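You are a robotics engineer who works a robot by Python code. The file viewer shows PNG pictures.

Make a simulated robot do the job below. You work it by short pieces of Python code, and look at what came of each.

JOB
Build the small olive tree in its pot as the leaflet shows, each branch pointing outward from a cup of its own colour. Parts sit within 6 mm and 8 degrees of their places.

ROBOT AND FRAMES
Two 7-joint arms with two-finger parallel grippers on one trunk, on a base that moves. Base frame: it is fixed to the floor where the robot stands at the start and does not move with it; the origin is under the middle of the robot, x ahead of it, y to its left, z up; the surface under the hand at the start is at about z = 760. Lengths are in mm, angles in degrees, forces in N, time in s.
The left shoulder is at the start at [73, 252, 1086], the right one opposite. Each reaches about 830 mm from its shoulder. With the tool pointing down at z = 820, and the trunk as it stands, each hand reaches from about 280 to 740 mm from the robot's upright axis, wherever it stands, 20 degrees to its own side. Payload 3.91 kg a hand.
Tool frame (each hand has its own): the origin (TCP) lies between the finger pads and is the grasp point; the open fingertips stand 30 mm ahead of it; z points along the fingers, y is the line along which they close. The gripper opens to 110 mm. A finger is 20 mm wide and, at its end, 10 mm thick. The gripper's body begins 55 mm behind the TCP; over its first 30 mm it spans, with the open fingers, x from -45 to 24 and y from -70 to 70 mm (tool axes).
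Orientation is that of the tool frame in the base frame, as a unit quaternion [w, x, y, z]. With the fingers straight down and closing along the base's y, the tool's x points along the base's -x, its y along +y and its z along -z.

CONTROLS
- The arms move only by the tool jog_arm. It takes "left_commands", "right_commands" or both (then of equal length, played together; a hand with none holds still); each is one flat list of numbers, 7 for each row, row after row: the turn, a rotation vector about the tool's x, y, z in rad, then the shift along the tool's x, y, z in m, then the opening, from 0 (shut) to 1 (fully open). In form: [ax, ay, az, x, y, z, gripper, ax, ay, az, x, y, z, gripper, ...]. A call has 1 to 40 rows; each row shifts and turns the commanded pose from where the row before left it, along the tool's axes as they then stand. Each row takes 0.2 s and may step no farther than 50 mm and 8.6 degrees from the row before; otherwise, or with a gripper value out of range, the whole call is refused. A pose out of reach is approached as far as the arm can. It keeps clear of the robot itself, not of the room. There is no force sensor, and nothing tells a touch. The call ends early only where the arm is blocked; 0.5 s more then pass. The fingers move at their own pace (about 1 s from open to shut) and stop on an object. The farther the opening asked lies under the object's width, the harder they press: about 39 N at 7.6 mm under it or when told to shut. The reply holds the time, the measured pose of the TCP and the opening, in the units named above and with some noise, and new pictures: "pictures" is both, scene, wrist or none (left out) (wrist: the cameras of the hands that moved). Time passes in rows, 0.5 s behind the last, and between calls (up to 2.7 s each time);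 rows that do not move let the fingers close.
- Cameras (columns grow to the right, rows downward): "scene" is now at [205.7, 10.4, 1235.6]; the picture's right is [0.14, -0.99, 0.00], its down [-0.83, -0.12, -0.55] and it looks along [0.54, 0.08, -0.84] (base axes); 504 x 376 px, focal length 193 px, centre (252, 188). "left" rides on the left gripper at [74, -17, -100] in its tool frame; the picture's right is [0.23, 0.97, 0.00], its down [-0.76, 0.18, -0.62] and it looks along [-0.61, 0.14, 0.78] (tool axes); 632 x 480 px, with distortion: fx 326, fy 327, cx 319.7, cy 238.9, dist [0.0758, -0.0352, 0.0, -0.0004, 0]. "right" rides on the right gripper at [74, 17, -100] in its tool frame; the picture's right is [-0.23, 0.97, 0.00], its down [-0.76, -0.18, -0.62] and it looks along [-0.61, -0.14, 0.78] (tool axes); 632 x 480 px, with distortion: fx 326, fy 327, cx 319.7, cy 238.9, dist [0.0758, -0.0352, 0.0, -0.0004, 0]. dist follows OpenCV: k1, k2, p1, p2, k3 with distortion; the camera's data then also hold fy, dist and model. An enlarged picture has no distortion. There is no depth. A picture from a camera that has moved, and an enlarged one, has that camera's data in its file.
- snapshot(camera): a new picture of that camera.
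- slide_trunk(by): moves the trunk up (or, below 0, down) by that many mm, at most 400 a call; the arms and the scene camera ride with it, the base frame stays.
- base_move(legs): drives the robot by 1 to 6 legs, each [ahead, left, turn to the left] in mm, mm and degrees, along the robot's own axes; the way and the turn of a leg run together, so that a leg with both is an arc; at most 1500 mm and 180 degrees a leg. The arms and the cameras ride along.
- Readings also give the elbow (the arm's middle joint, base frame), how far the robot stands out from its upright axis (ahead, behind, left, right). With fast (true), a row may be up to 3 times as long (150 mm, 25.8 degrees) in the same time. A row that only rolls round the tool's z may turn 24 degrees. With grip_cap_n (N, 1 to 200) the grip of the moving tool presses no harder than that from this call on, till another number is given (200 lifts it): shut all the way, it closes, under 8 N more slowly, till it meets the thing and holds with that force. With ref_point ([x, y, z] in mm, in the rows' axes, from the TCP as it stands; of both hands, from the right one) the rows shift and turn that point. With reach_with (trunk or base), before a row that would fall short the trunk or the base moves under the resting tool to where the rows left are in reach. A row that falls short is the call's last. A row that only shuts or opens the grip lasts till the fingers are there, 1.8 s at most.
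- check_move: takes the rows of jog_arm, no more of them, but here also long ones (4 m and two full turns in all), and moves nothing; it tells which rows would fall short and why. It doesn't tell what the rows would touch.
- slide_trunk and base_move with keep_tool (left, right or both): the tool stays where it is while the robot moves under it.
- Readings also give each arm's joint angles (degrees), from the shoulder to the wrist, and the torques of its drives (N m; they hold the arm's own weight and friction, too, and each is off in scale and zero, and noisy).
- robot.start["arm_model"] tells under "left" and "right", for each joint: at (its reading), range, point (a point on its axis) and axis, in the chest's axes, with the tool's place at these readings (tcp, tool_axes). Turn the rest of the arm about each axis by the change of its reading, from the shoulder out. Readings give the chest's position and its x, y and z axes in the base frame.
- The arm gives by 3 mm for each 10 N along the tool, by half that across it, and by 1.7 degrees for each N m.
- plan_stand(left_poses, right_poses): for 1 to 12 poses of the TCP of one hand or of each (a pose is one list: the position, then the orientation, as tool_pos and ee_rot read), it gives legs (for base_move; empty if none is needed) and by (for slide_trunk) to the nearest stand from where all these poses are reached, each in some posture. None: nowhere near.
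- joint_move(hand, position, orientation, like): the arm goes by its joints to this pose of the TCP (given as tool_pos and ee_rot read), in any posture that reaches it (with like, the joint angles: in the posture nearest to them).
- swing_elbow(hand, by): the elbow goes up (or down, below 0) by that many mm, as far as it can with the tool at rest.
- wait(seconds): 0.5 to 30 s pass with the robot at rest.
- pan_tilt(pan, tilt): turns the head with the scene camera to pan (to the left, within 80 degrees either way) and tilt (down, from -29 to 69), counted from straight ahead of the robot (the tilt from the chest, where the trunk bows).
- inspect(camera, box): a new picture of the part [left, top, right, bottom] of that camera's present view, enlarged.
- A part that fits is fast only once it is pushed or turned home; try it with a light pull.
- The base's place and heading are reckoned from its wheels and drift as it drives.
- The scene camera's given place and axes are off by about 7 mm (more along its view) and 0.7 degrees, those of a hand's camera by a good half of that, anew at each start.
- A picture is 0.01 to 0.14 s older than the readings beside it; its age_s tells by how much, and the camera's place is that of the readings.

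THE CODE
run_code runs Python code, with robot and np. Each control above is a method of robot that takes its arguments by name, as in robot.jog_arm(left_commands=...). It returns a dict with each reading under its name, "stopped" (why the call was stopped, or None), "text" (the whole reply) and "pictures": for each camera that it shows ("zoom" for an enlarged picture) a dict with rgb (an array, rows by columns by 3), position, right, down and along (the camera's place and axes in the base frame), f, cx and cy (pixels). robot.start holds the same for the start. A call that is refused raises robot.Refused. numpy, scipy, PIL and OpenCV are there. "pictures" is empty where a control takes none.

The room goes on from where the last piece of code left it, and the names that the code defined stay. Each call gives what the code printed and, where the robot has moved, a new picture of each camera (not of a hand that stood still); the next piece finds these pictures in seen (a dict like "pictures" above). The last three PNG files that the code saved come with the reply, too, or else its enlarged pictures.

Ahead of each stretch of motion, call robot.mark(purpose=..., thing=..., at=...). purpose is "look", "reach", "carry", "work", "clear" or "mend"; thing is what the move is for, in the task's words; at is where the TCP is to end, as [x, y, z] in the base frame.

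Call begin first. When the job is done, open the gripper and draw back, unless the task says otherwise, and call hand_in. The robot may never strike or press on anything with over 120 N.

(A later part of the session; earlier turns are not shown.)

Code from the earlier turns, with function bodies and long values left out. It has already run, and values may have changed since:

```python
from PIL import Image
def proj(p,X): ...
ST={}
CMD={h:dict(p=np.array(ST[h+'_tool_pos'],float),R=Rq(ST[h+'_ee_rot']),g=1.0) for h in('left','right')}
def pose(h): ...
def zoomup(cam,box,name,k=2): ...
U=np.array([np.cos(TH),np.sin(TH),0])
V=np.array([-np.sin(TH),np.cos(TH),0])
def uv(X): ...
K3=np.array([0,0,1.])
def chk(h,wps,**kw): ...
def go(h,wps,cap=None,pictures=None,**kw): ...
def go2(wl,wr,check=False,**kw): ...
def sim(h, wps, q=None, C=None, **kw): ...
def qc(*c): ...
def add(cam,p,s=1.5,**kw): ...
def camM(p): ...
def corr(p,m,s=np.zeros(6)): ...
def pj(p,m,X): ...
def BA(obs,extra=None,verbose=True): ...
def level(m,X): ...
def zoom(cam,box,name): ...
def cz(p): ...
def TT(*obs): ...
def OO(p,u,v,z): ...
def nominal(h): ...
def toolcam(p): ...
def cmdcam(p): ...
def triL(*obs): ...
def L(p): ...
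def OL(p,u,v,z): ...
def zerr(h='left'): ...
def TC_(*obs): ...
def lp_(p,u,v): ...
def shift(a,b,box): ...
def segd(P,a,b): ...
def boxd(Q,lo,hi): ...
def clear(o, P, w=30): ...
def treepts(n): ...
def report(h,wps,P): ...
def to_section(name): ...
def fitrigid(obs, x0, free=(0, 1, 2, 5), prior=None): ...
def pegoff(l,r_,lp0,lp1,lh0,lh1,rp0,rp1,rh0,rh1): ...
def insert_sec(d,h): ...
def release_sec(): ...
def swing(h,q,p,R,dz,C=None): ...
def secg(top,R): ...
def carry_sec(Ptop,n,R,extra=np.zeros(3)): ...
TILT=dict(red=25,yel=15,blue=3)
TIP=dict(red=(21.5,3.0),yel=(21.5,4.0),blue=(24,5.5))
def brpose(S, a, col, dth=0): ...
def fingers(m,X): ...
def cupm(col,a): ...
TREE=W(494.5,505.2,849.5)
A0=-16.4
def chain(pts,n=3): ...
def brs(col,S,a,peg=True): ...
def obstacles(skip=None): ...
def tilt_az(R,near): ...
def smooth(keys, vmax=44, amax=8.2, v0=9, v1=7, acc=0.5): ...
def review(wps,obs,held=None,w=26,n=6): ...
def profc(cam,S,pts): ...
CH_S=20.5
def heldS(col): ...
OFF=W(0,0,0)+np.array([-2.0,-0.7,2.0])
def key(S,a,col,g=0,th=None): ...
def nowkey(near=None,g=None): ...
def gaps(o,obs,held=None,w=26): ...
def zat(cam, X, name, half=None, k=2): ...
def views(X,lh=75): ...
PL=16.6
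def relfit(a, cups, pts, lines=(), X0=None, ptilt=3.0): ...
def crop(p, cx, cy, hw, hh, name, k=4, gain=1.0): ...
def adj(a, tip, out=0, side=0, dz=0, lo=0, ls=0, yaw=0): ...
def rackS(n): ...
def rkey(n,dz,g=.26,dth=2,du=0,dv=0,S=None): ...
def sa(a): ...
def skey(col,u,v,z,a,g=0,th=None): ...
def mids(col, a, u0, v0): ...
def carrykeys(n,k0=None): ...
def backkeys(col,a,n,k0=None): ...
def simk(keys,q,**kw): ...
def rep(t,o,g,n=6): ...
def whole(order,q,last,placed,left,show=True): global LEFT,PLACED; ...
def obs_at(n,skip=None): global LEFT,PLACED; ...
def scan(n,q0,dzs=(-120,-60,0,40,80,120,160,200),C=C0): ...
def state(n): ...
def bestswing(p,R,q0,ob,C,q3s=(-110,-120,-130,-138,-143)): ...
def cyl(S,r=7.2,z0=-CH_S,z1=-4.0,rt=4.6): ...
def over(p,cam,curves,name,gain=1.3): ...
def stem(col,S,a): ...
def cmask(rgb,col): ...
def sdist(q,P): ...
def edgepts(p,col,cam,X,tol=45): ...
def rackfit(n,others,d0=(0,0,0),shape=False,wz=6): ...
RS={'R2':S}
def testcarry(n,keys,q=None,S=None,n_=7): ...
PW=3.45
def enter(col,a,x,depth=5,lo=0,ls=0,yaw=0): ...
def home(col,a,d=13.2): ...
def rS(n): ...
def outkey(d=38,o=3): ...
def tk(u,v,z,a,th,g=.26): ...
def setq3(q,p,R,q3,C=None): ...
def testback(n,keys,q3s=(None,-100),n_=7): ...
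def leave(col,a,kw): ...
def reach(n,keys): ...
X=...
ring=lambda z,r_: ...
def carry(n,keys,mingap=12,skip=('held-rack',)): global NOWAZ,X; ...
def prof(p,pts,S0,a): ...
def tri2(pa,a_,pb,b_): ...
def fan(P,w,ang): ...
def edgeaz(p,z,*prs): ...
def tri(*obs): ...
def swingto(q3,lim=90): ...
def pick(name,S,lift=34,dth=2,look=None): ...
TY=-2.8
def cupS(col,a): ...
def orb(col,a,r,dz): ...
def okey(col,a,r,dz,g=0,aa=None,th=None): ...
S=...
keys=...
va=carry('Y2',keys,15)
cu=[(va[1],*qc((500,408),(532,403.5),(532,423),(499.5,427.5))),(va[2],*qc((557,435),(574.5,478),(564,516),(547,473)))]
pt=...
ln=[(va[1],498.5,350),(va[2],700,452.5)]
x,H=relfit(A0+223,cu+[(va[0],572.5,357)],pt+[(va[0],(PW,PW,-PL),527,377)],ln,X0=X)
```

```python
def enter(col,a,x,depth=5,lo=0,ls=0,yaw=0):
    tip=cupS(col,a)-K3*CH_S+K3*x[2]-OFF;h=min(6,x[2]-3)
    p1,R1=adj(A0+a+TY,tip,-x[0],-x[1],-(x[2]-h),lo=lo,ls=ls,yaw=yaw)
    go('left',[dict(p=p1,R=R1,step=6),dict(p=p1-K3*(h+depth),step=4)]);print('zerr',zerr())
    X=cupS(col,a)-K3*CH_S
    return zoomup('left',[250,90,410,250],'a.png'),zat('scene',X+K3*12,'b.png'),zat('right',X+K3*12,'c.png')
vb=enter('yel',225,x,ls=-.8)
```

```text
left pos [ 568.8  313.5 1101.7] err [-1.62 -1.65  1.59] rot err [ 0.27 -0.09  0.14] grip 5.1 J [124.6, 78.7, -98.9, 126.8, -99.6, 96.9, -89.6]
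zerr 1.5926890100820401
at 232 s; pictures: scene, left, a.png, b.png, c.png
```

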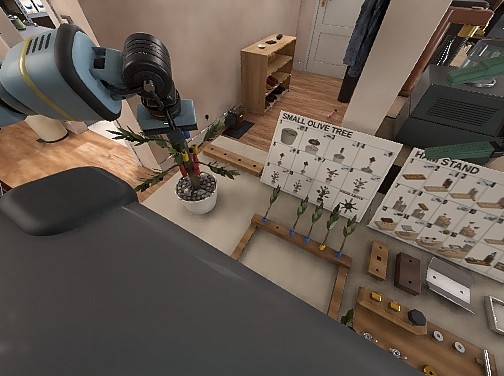

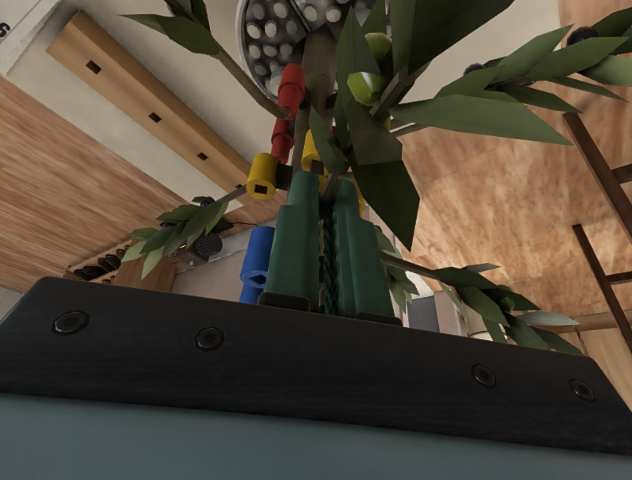

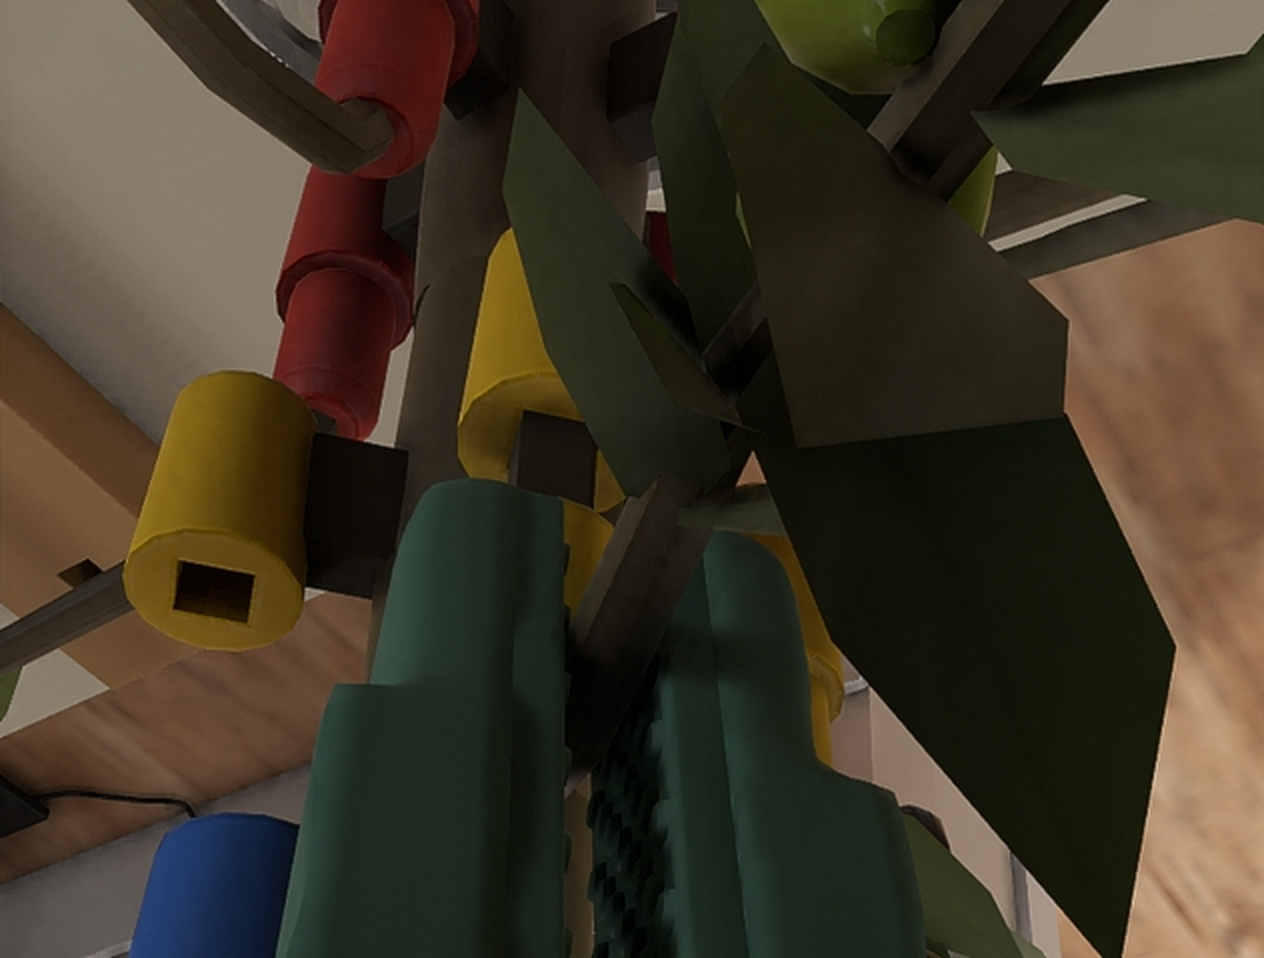

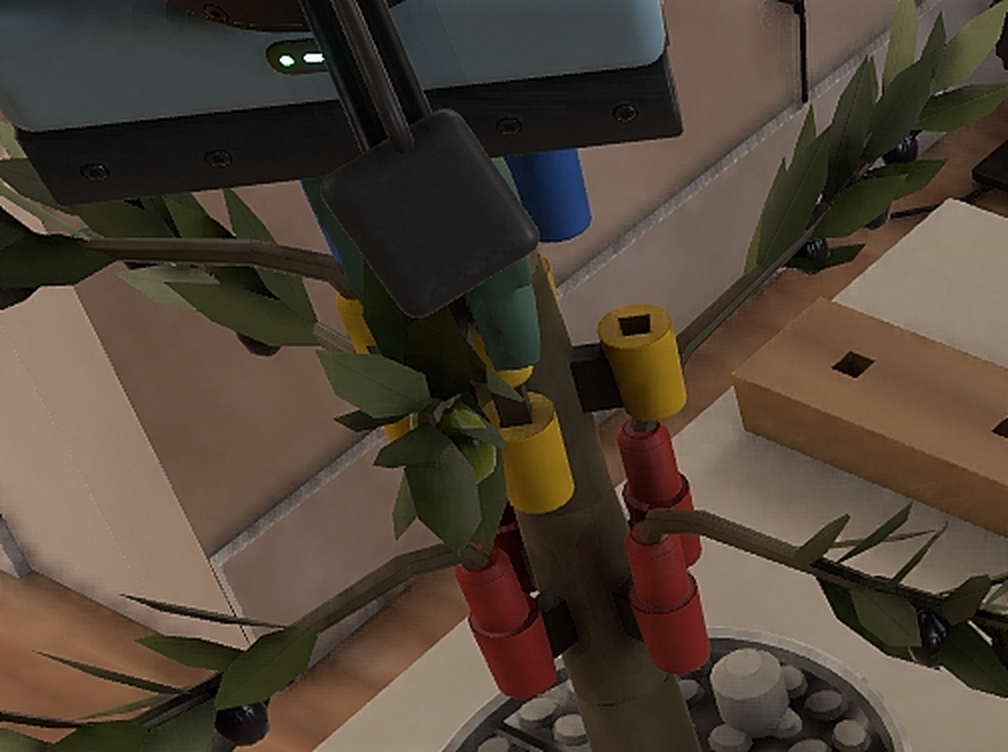

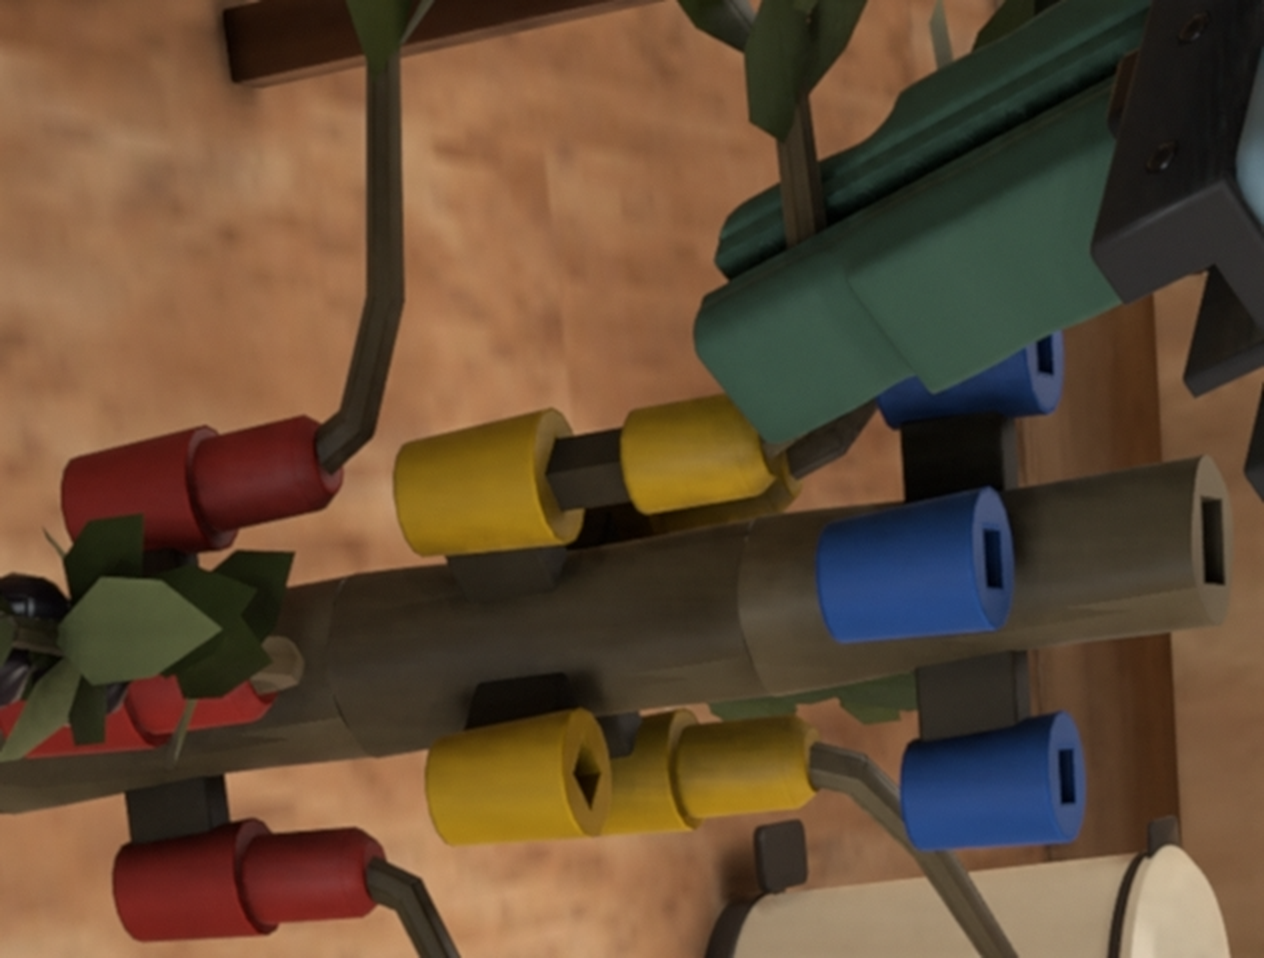

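```python
vc=home('yel',225,13.6)
kw=outkey(38,2);print(uv(kw[0]),kw[1:])
TILT['yel']=6;TIP['yel']=(19,4.5)
D0=np.array([-4.3,-2.,0]);S=rS('Y4')
kb=[kw,tk(462,435,1145,-130,17),tk(475,370,1140,-108,15),tk(505,220,1060,-50,11),tk(545,60,955,-5,8),rkey('Y4',48,S=S)]
testback('Y4',kb,(None,-112),9)
keys=[rkey('Y4',34,0,S=S),rkey('Y4',105,0,dth=1,dv=4,du=-4,S=S),skey('yel',560,200,1040,-20),okey('yel',315,130,44),okey('yel',315,62,36),okey('yel',315,29,31)]
testcarry('Y4',keys,[95,0,-112,60,-76,75,60],n_=9)
```

```text
left pos [ 569.7  313.3 1089. ] err [-0.72 -1.85  2.49] rot err [0.22 0.13 0.15] grip 5.1 J [123.0, 79.0, -99.7, 127.2, -101.1, 95.3, -89.2]
zerr 1.5926890100820401 2.4926890100819037
[ 443.74  458.31 1122.64] (-153.3999220217427, np.float64(18.01281255480348), 0.24)
back 21 end [  99   -1 -107   62  -80   75   63] elb [ 423  278 1174] mg 11.3 ik 0.0 fing-placed:15@0 fing-trunk:22@0 fing-rack:28@20 elbow-placed:38@15 wrist-right:39@16 body-placed:44@0 upper-placed:45@17 body-rack:49@20 fore-right:54@16
  grip 1 end [  94   -3 -109   57  -82   72   60] elb [ 416  266 1146] mg 20.2 ik 0.0 body-rack:11@3 fing-rack:19@3 cam-rack:34@3 elbow-placed:42@1 upper-placed:48@1 fore-placed:64@3 wrist-right:73@0 fore-right:88@0 wrist-rack:94@3
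back 21 end [ 104   -3 -117   62  -70   69   61] elb [ 424  268 1199] mg 16.8 ik 0.0 fing-placed:15@0 fing-trunk:22@0 fing-rack:28@20 wrist-right:39@16 body-placed:44@0 body-rack:49@20 fore-right:54@16 cam-placed:61@0 elbow-placed:64@19
  grip 1 end [  99   -5 -119   57  -72   67   59] elb [ 419  256 1168] mg 18.1 ik 0.0 body-rack:11@3 fing-rack:19@3 cam-rack:34@3 elbow-placed:60@3 upper-placed:64@3 wrist-right:73@0 fore-right:82@0 fore-placed:87@3 wrist-rack:94@3
carry 18 end [ 128   62 -105   94  -81  100  -15] elb [ 269  592 1283] mg 15.4 ik 0.0 wrist-right:15@3 held-rack:27@0 fore-right:30@3 fing-rack:35@0 held-trunk:36@14 body-right:45@3 body-rack:47@0 elbow-placed:48@0 fing-trunk:52@14
 last 3 end [ 128   62 -105   94  -81  100  -15] elb [ 269  592 1283] mg 15.4 ik 0.0 held-trunk:3@2 fing-trunk:9@2 held-placed:28@2 fing-placed:47@2
 seat 3 end [ 125   62 -106   95  -83   96  -14] elb [ 269  594 1273] mg 16.7 ik 0.0 fing-trunk:7@0 body-trunk:26@2 fing-placed:33@2 body-placed:51@2 fore-trunk:77@2
at 233 s; pictures: scene, left, a.png, b.png, c.png
```

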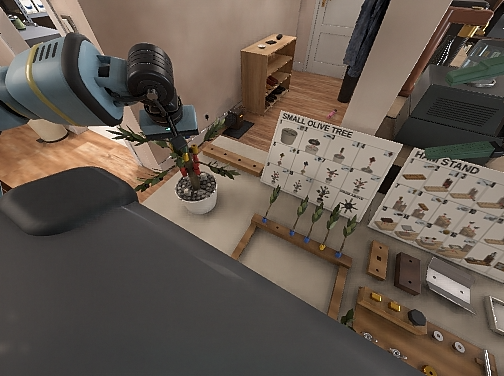

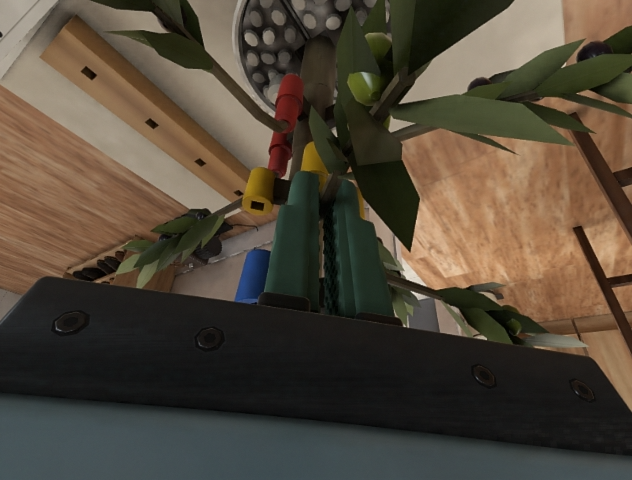

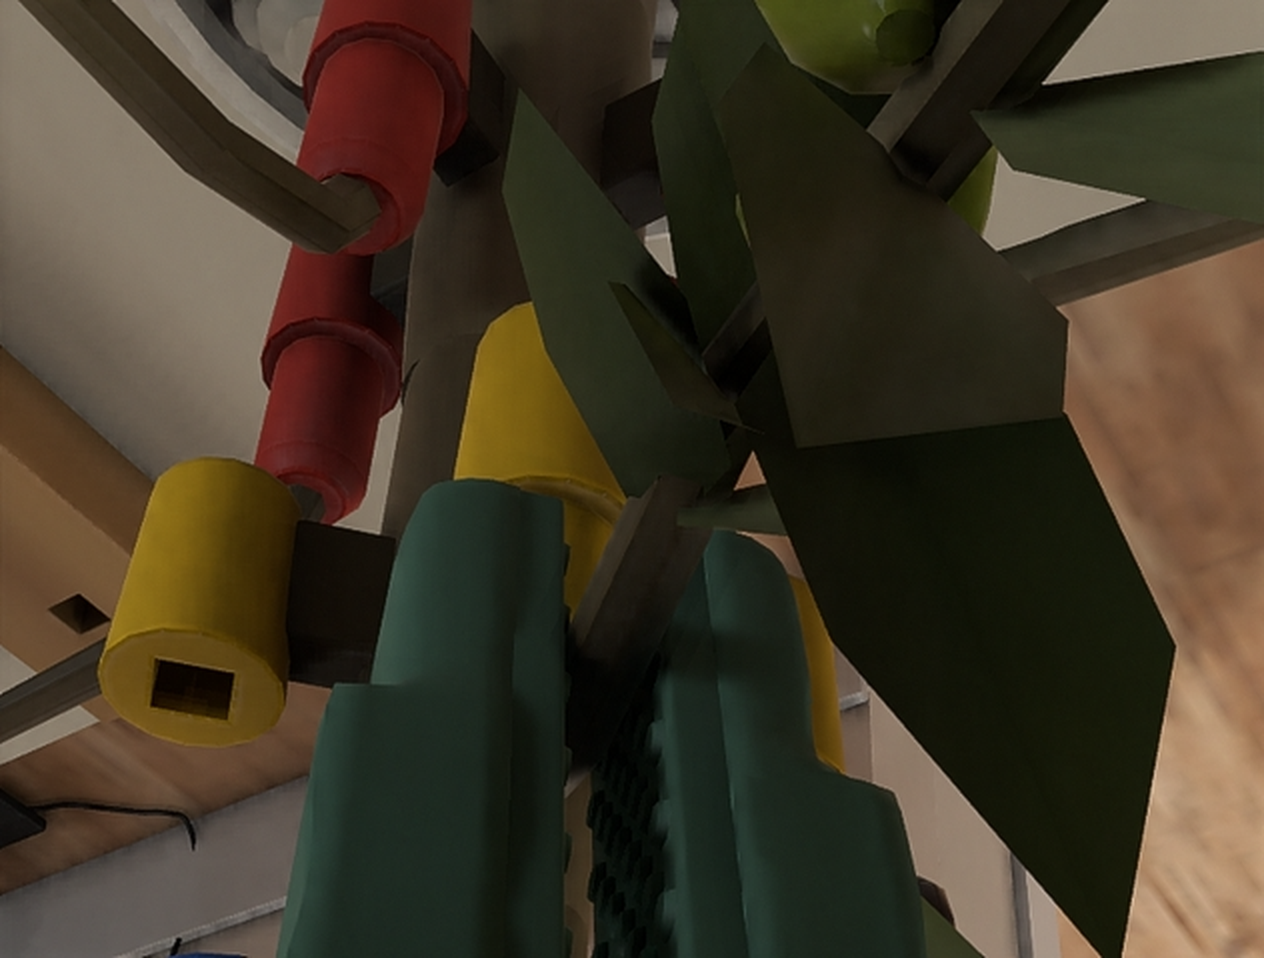

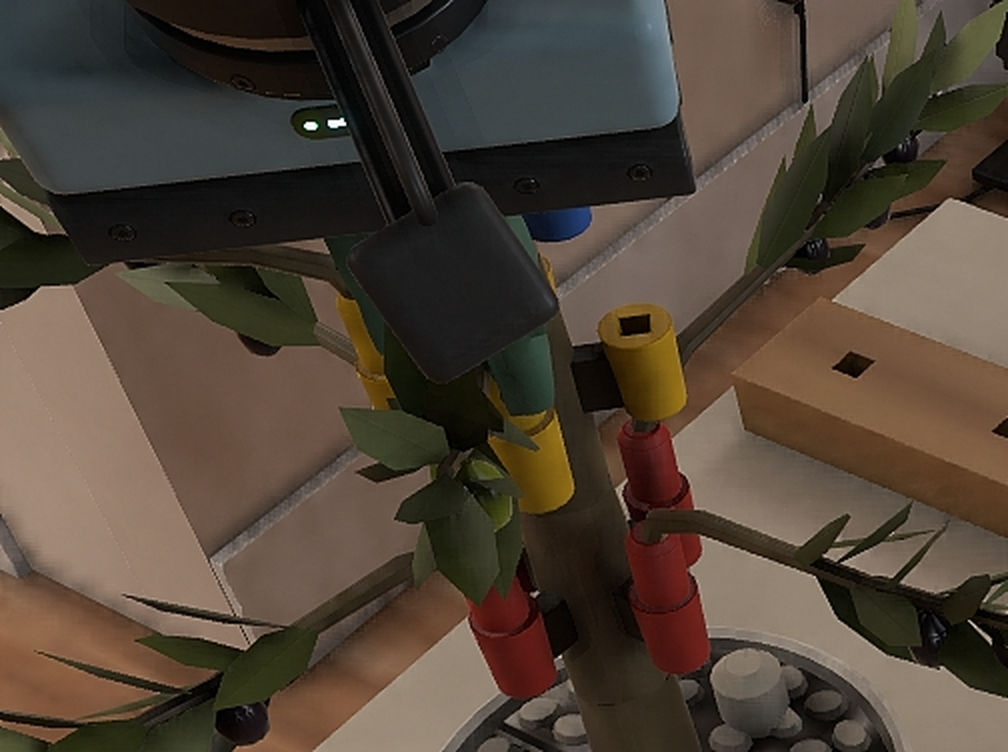

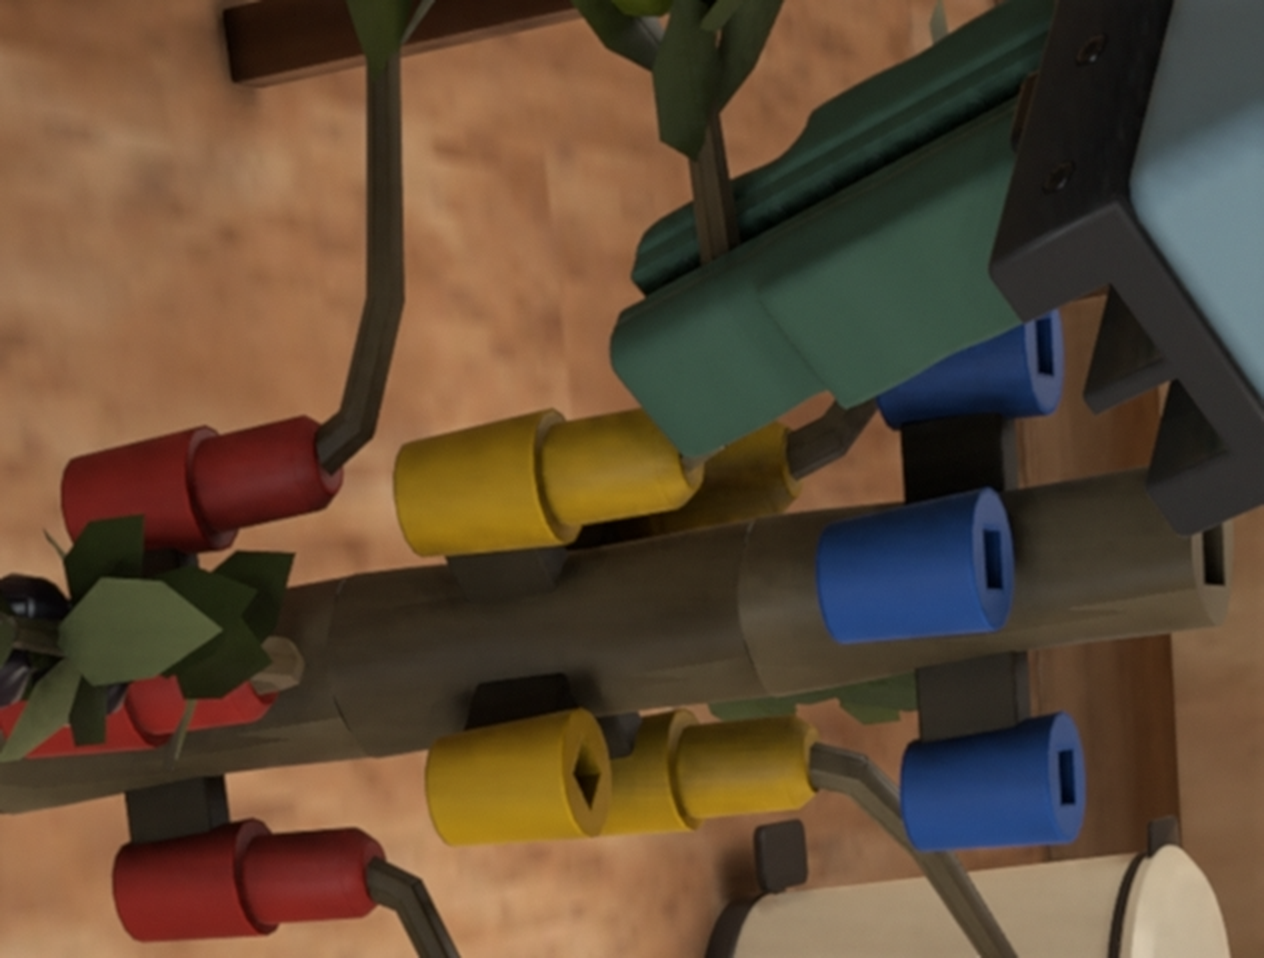

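```python
cr=CMD['right'];pr,Rr=pose('right');print(uv(cr['p']),uv(pr),uv(pr+Rr.apply([74,17,-100])),ST['right_joint angles'])
pr1=cr['p']-V*125+K3*35+U*40
wl=smooth(kb,v0=14);n=len(wl)
wr=[dict(p=cr['p']+(pr1-cr['p'])*(lambda s:s*s*(3-2*s))(min(1,(i+1)/10)),step=49) for i in range(10)]
chk('right',wr);o=sim('right',wr);print(np.round(o[-1][0]),uv(o[-1][3][3]),min(x_[2] for x_ in o))
```

```text
[ 552.29  -29.62 1256.7 ] [ 553.65  -29.62 1256.6 ] [ 505.09 -132.69 1309.36] [86.1, 25.7, -34.9, 82.5, -60.5, 89.6, -136.1]
10 rows: every row is in reach
[  95.   30.  -32.   60.  -56.  107. -146.] [ 382.5  -347.33 1193.19] 7.841588317764575
at 233 s; pictures: scene
```

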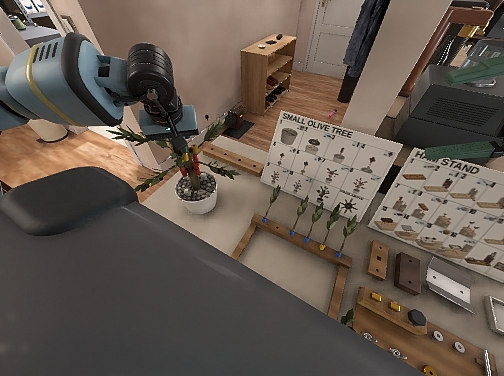

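```python
zoomup('scene',[330,0,504,200],'a.png');Image.fromarray(robot.snapshot(camera='right')['pictures']['right']['rgb']).save('b.png')
p_=dict(robot.snapshot(camera='scene')['pictures']['scene']);print(proj(p_,[pr1,pr1+Rr.apply([0,0,-190]),pr]))
```

```text
[[ 618.01   95.13]
 [1066.65   22.83]
 [ 464.28  111.7 ]]
at 233 s; pictures: a.png, b.png
```

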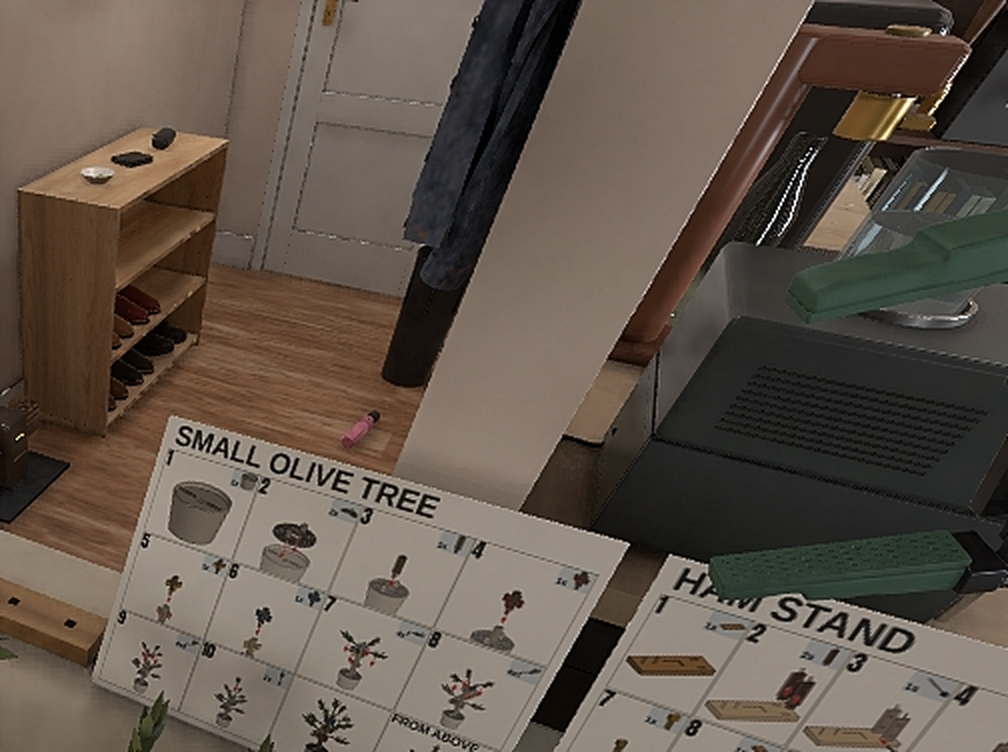

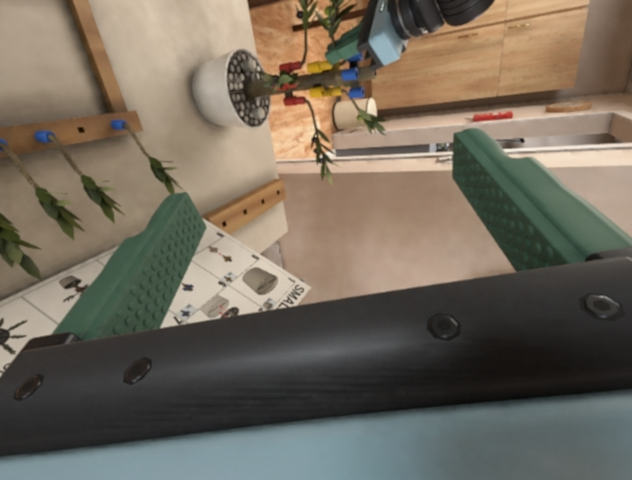

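```python
pr1=cr['p']-V*125+K3*35
wr=[dict(p=cr['p']+(pr1-cr['p'])*(lambda s:s*s*(3-2*s))(min(1,(i+1)/10)),step=49) for i in range(10)]
chk('right',wr)
leave('yel',225,kw)
robot.mark(purpose='reach',thing='yellow branch',at=list(map(float,rkey('Y4',0,S=S)[0])))
go2(smooth([nowkey()]+kb[1:],v0=14),wr);NOWAZ=A0;print(uv(ST['left_elbow']),ST['chest position'])
S,d,sh=rackfit('Y4',['B2','B3','B4'],D0,False,2);print(uv(S))
zat('right',TREE+K3*200,'b.png',110);
o=simk([nowkey(),rkey('Y4',0,S=S)],ST['left_joint angles']);rep('down',o,gaps(o,obstacles('Y4'),None,28))
```

```text
10 rows: every row is in reach
left pos [ 557.1  308.2 1123.1] err [-1.25 -0.35  0.46] rot err [ 0.16  0.33 -0.  ] grip 26.1 J [129.2, 78.6, -99.5, 128.5, -95.9, 98.9, -88.0]
left pos [ 535.4 -134.7  888.6] err [ 0.5  -1.33  0.06] rot err [0.14 0.09 0.02] grip 29.1 J [101.0, -1.0, -109.4, 62.8, -78.4, 74.0, 62.9]
right pos [ 484.7 -308.2 1291.4] err [ 1.75  1.14 -0.3 ] rot err [0. 0. 0.] grip 109.8 J [90.4, 35.0, -28.5, 74.7, -53.1, 103.3, -139.1]
[ 426.53  277.43 1176.7 ] [89.6, 37.5, 1225.5]
Y4 offset [-5.62  0.6   1.04] shape [  6.98 -20.5   -3.8    4.9 ] others [-0.15  0.03 -0.1   0.1   0.02 -0.08] inliers 0.47
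[525.88  31.2  808.04]
down 4 end [  96   -2 -111   58  -80   71   61] elb [ 420  270 1150] mg 20.7 ik 0.0 body-rack:11@3 fing-rack:18@3 cam-rack:31@3 elbow-placed:43@3 upper-placed:47@2 fore-placed:64@3
at 239 s; pictures: scene, right, left, a.png, b.png
```

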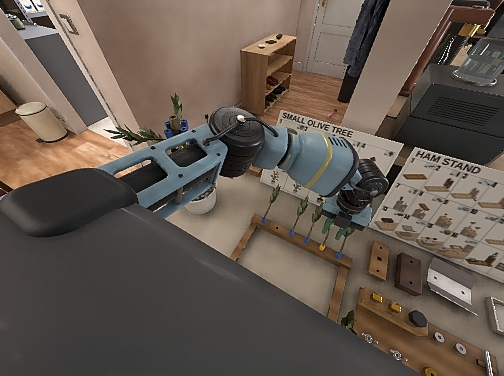

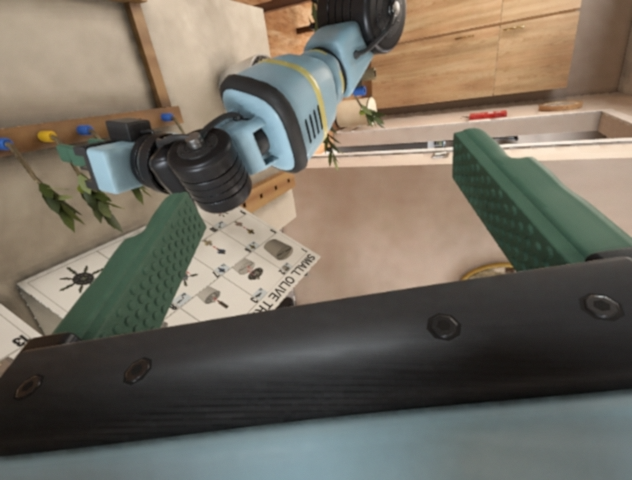

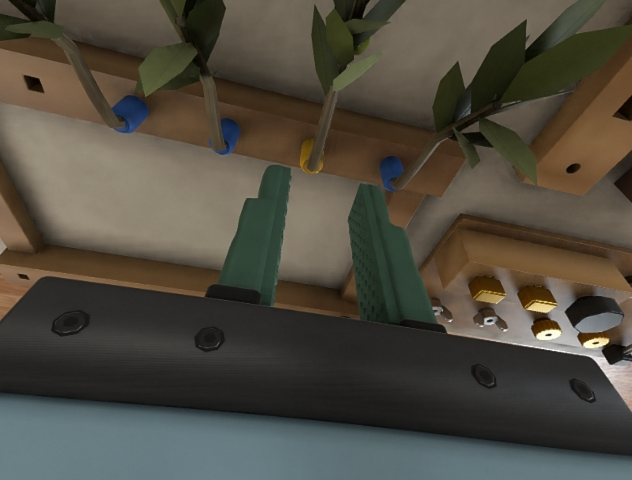

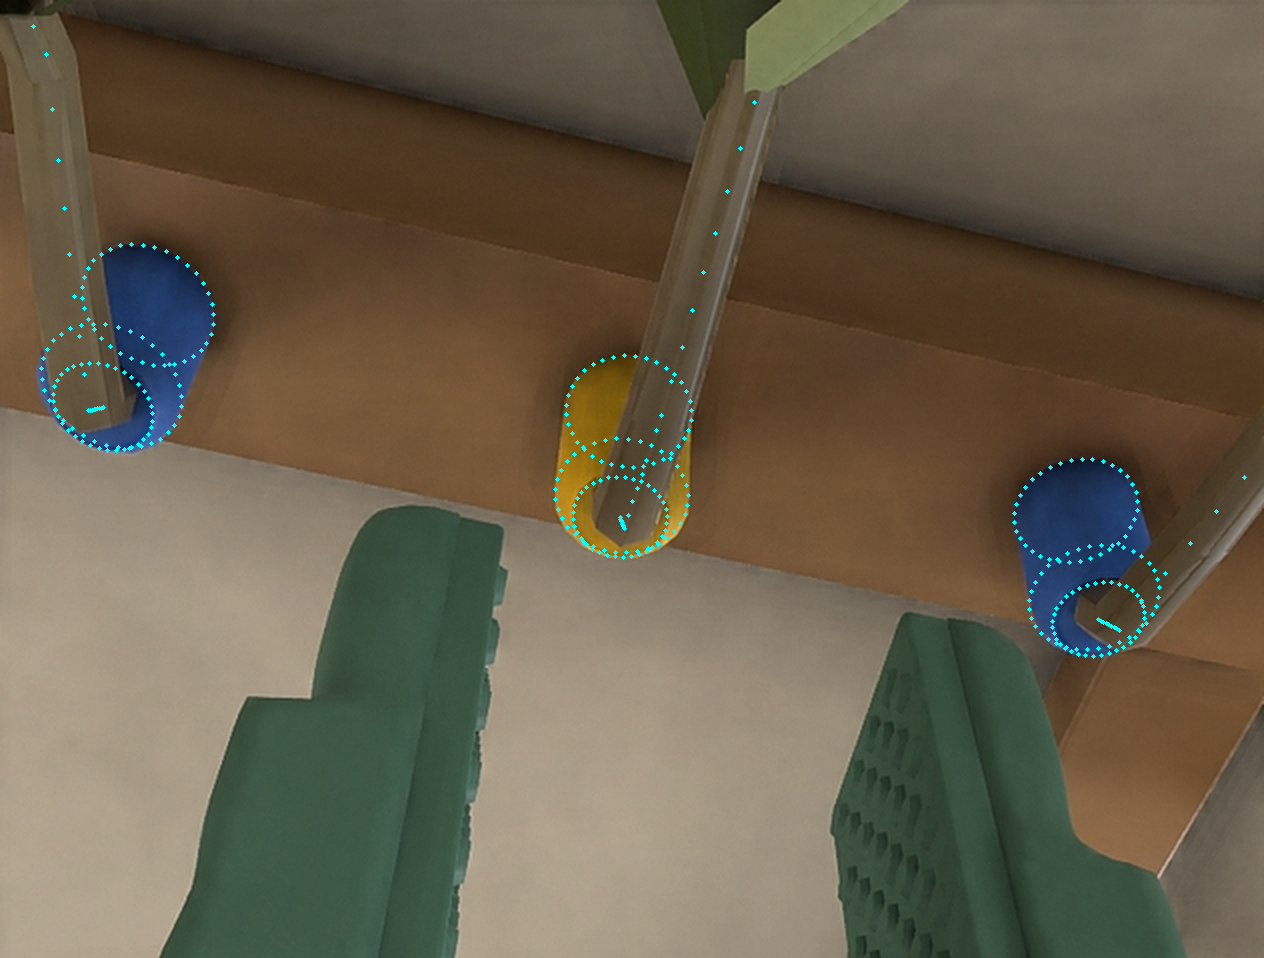

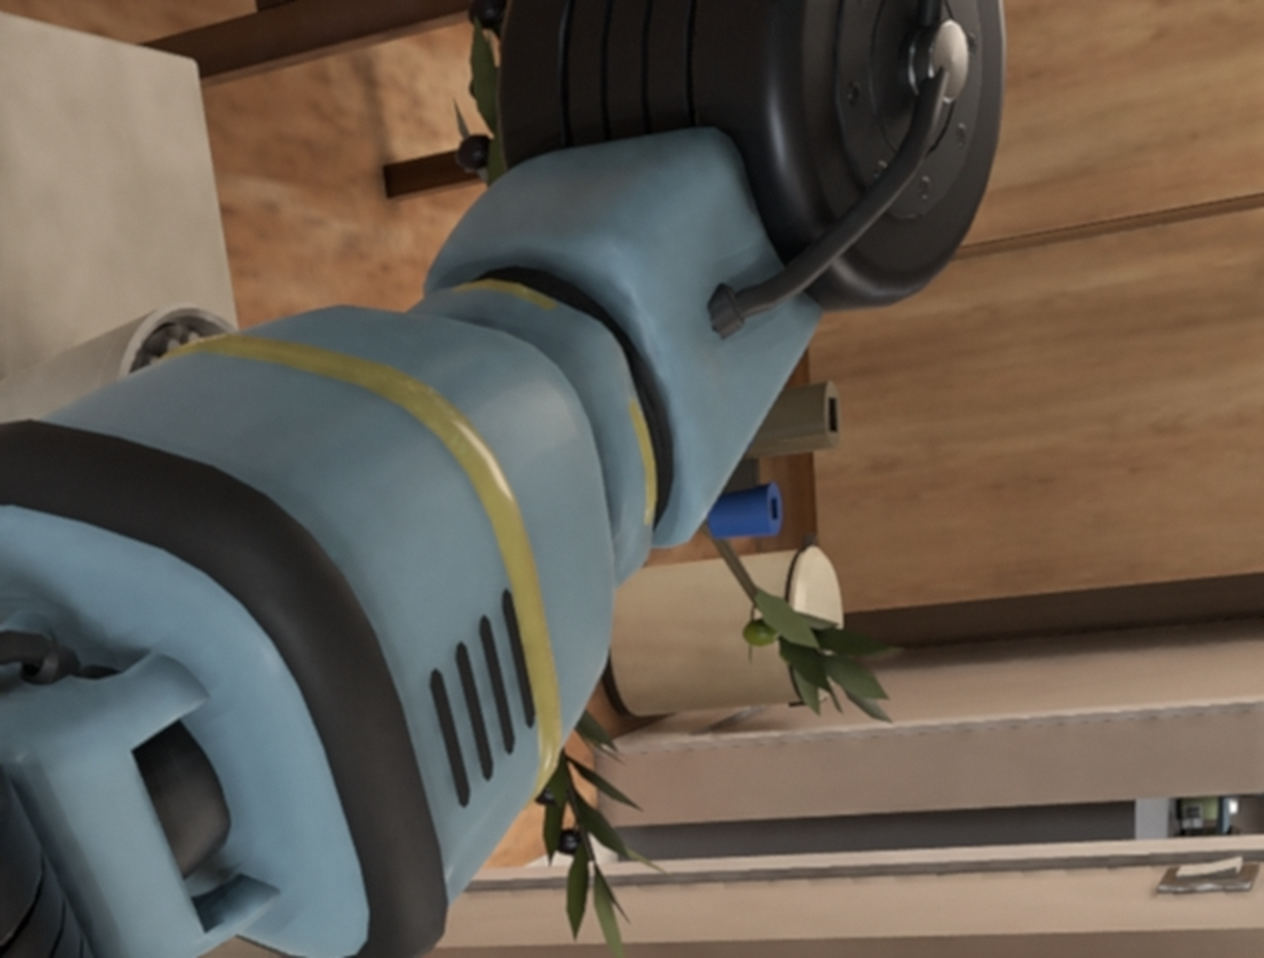

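```python
RS['Y4']=S
zg=pick('Y4',S);zl=zoomup('left',[250,90,410,250],'b.png')
```

```text
left pos [ 533.1 -130.7  844.3] err [-1.29 -0.2   2.72] rot err [0.17 0.32 0.02] grip 5.2 J [96.2, -2.4, -111.2, 58.5, -80.3, 71.1, 60.9]
left pos [ 533.2 -132.2  876.9] err [-1.19 -1.7   1.32] rot err [0.16 0.21 0.13] grip 5.2 J [99.8, -0.9, -109.7, 62.6, -79.2, 73.3, 62.8]
at 243 s; pictures: scene, left, a.png, b.png
```

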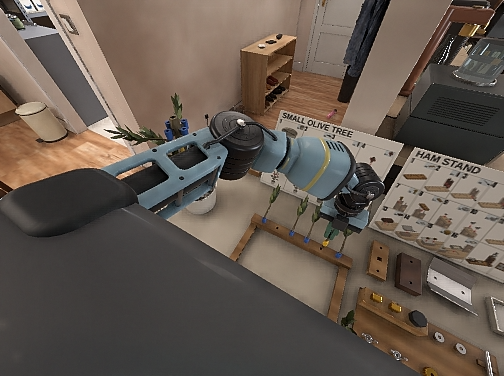

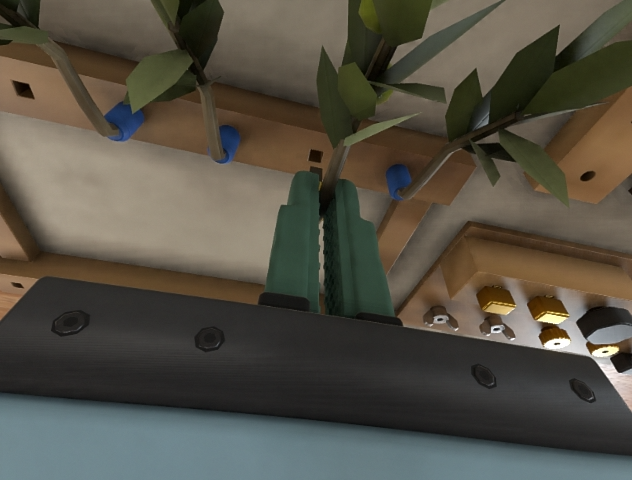

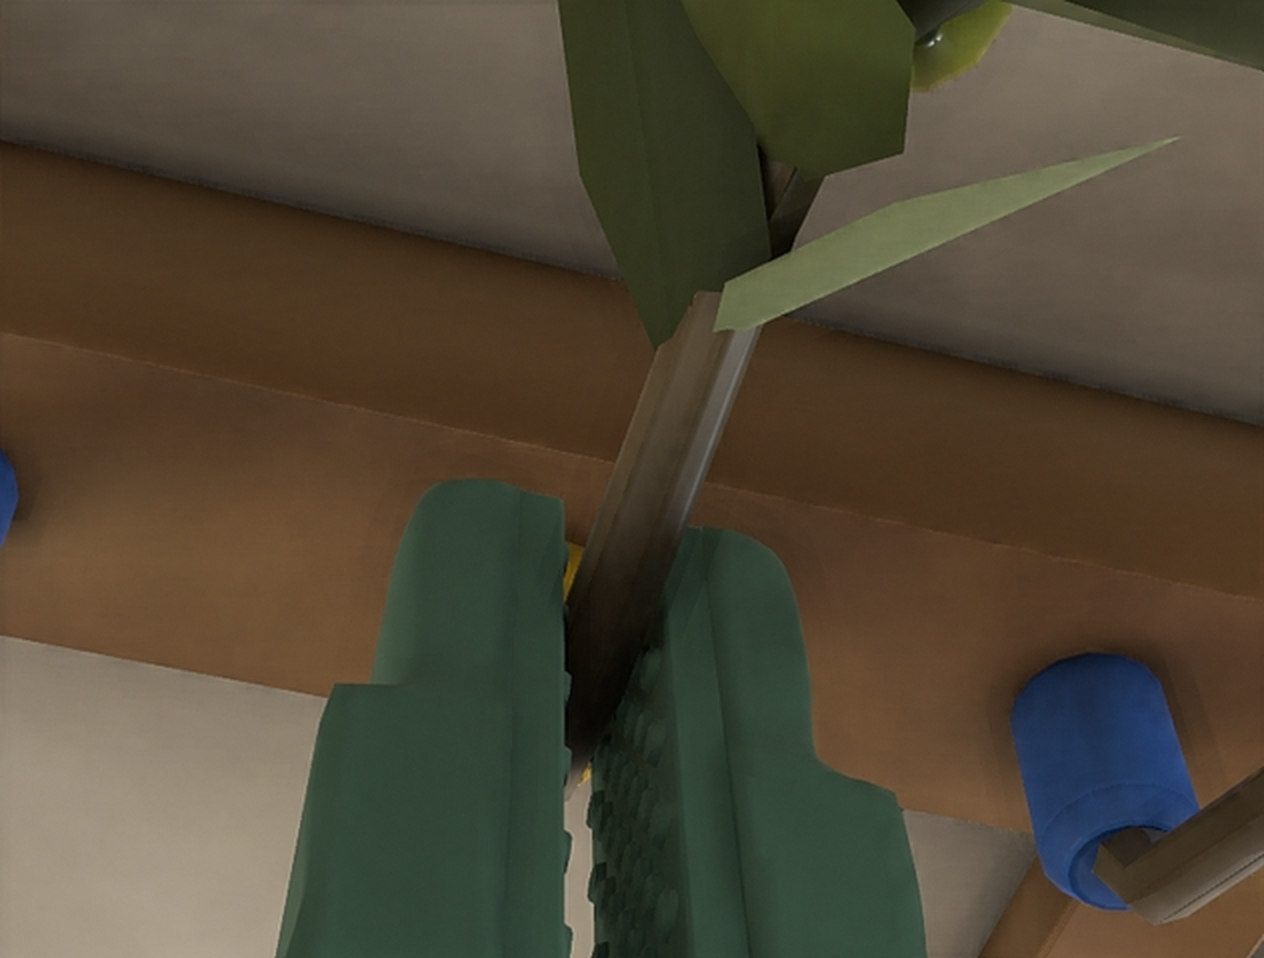

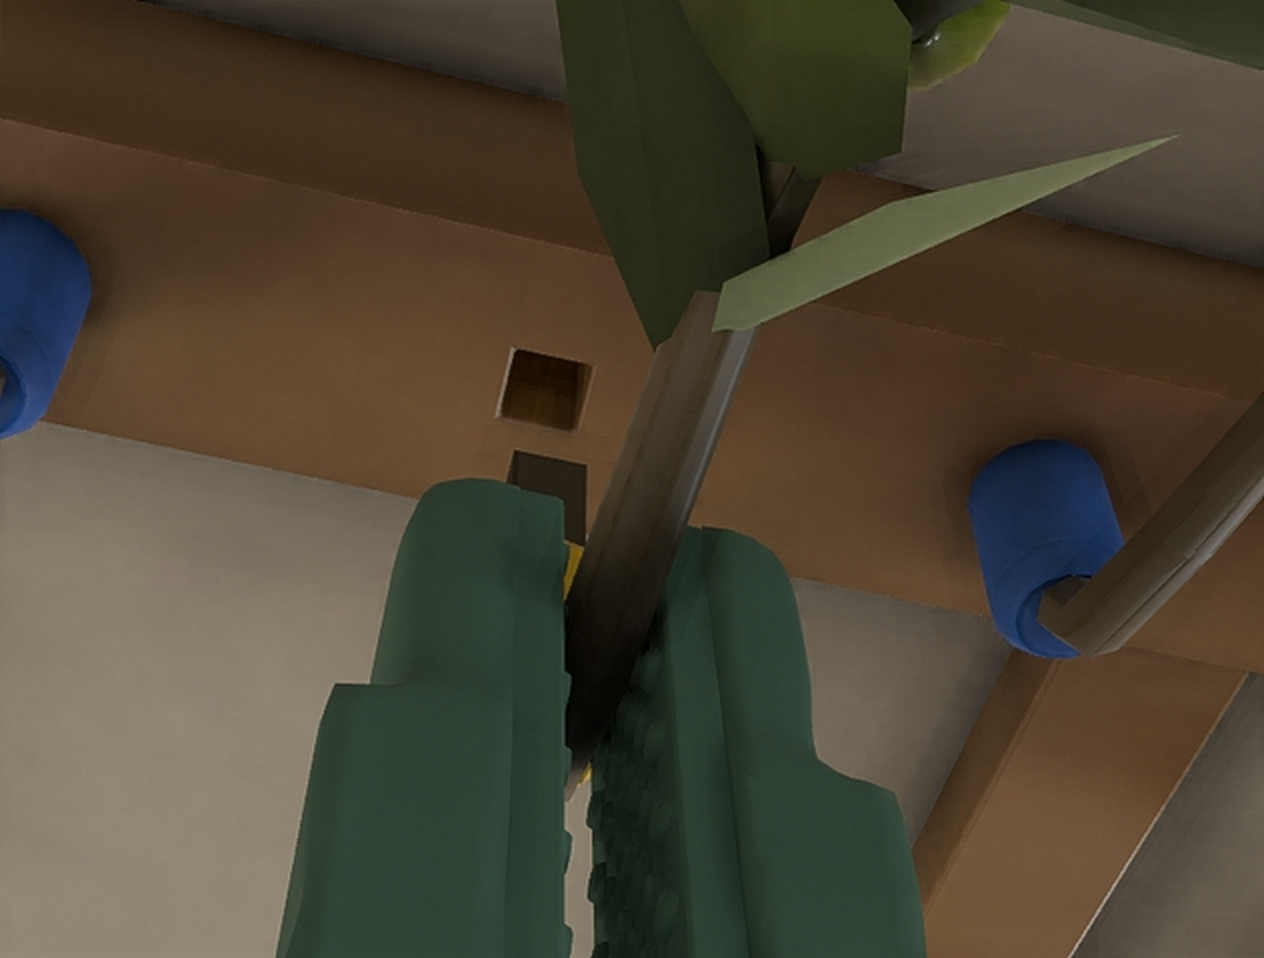

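```python
keys=[nowkey(),rkey('Y4',105,0,dth=1,dv=4,du=-4,S=S),skey('yel',560,200,1040,-20),okey('yel',315,130,44),okey('yel',315,62,36),okey('yel',315,28,31)]
va=carry('Y4',keys,15)
```

```text
c 18 end [ 128   62 -104   95  -81  100  -15] elb [ 269  594 1279] mg 14.6 ik 0.0 held-rack:27@0 held-trunk:35@14 fing-rack:36@0 elbow-placed:43@0 upper-placed:47@0 body-rack:48@0 fing-trunk:50@14 held-placed:62@14
every row is in reach
left pos [ 643.4  293.5 1120.5] err [-1.74 -2.18  0.96] rot err [0.16 0.36 0.11] grip 5.2 J [130.1, 62.2, -105.8, 95.0, -80.3, 100.2, -14.2]
at 247 s; pictures: scene, left, a.png, b.png, c.png
```

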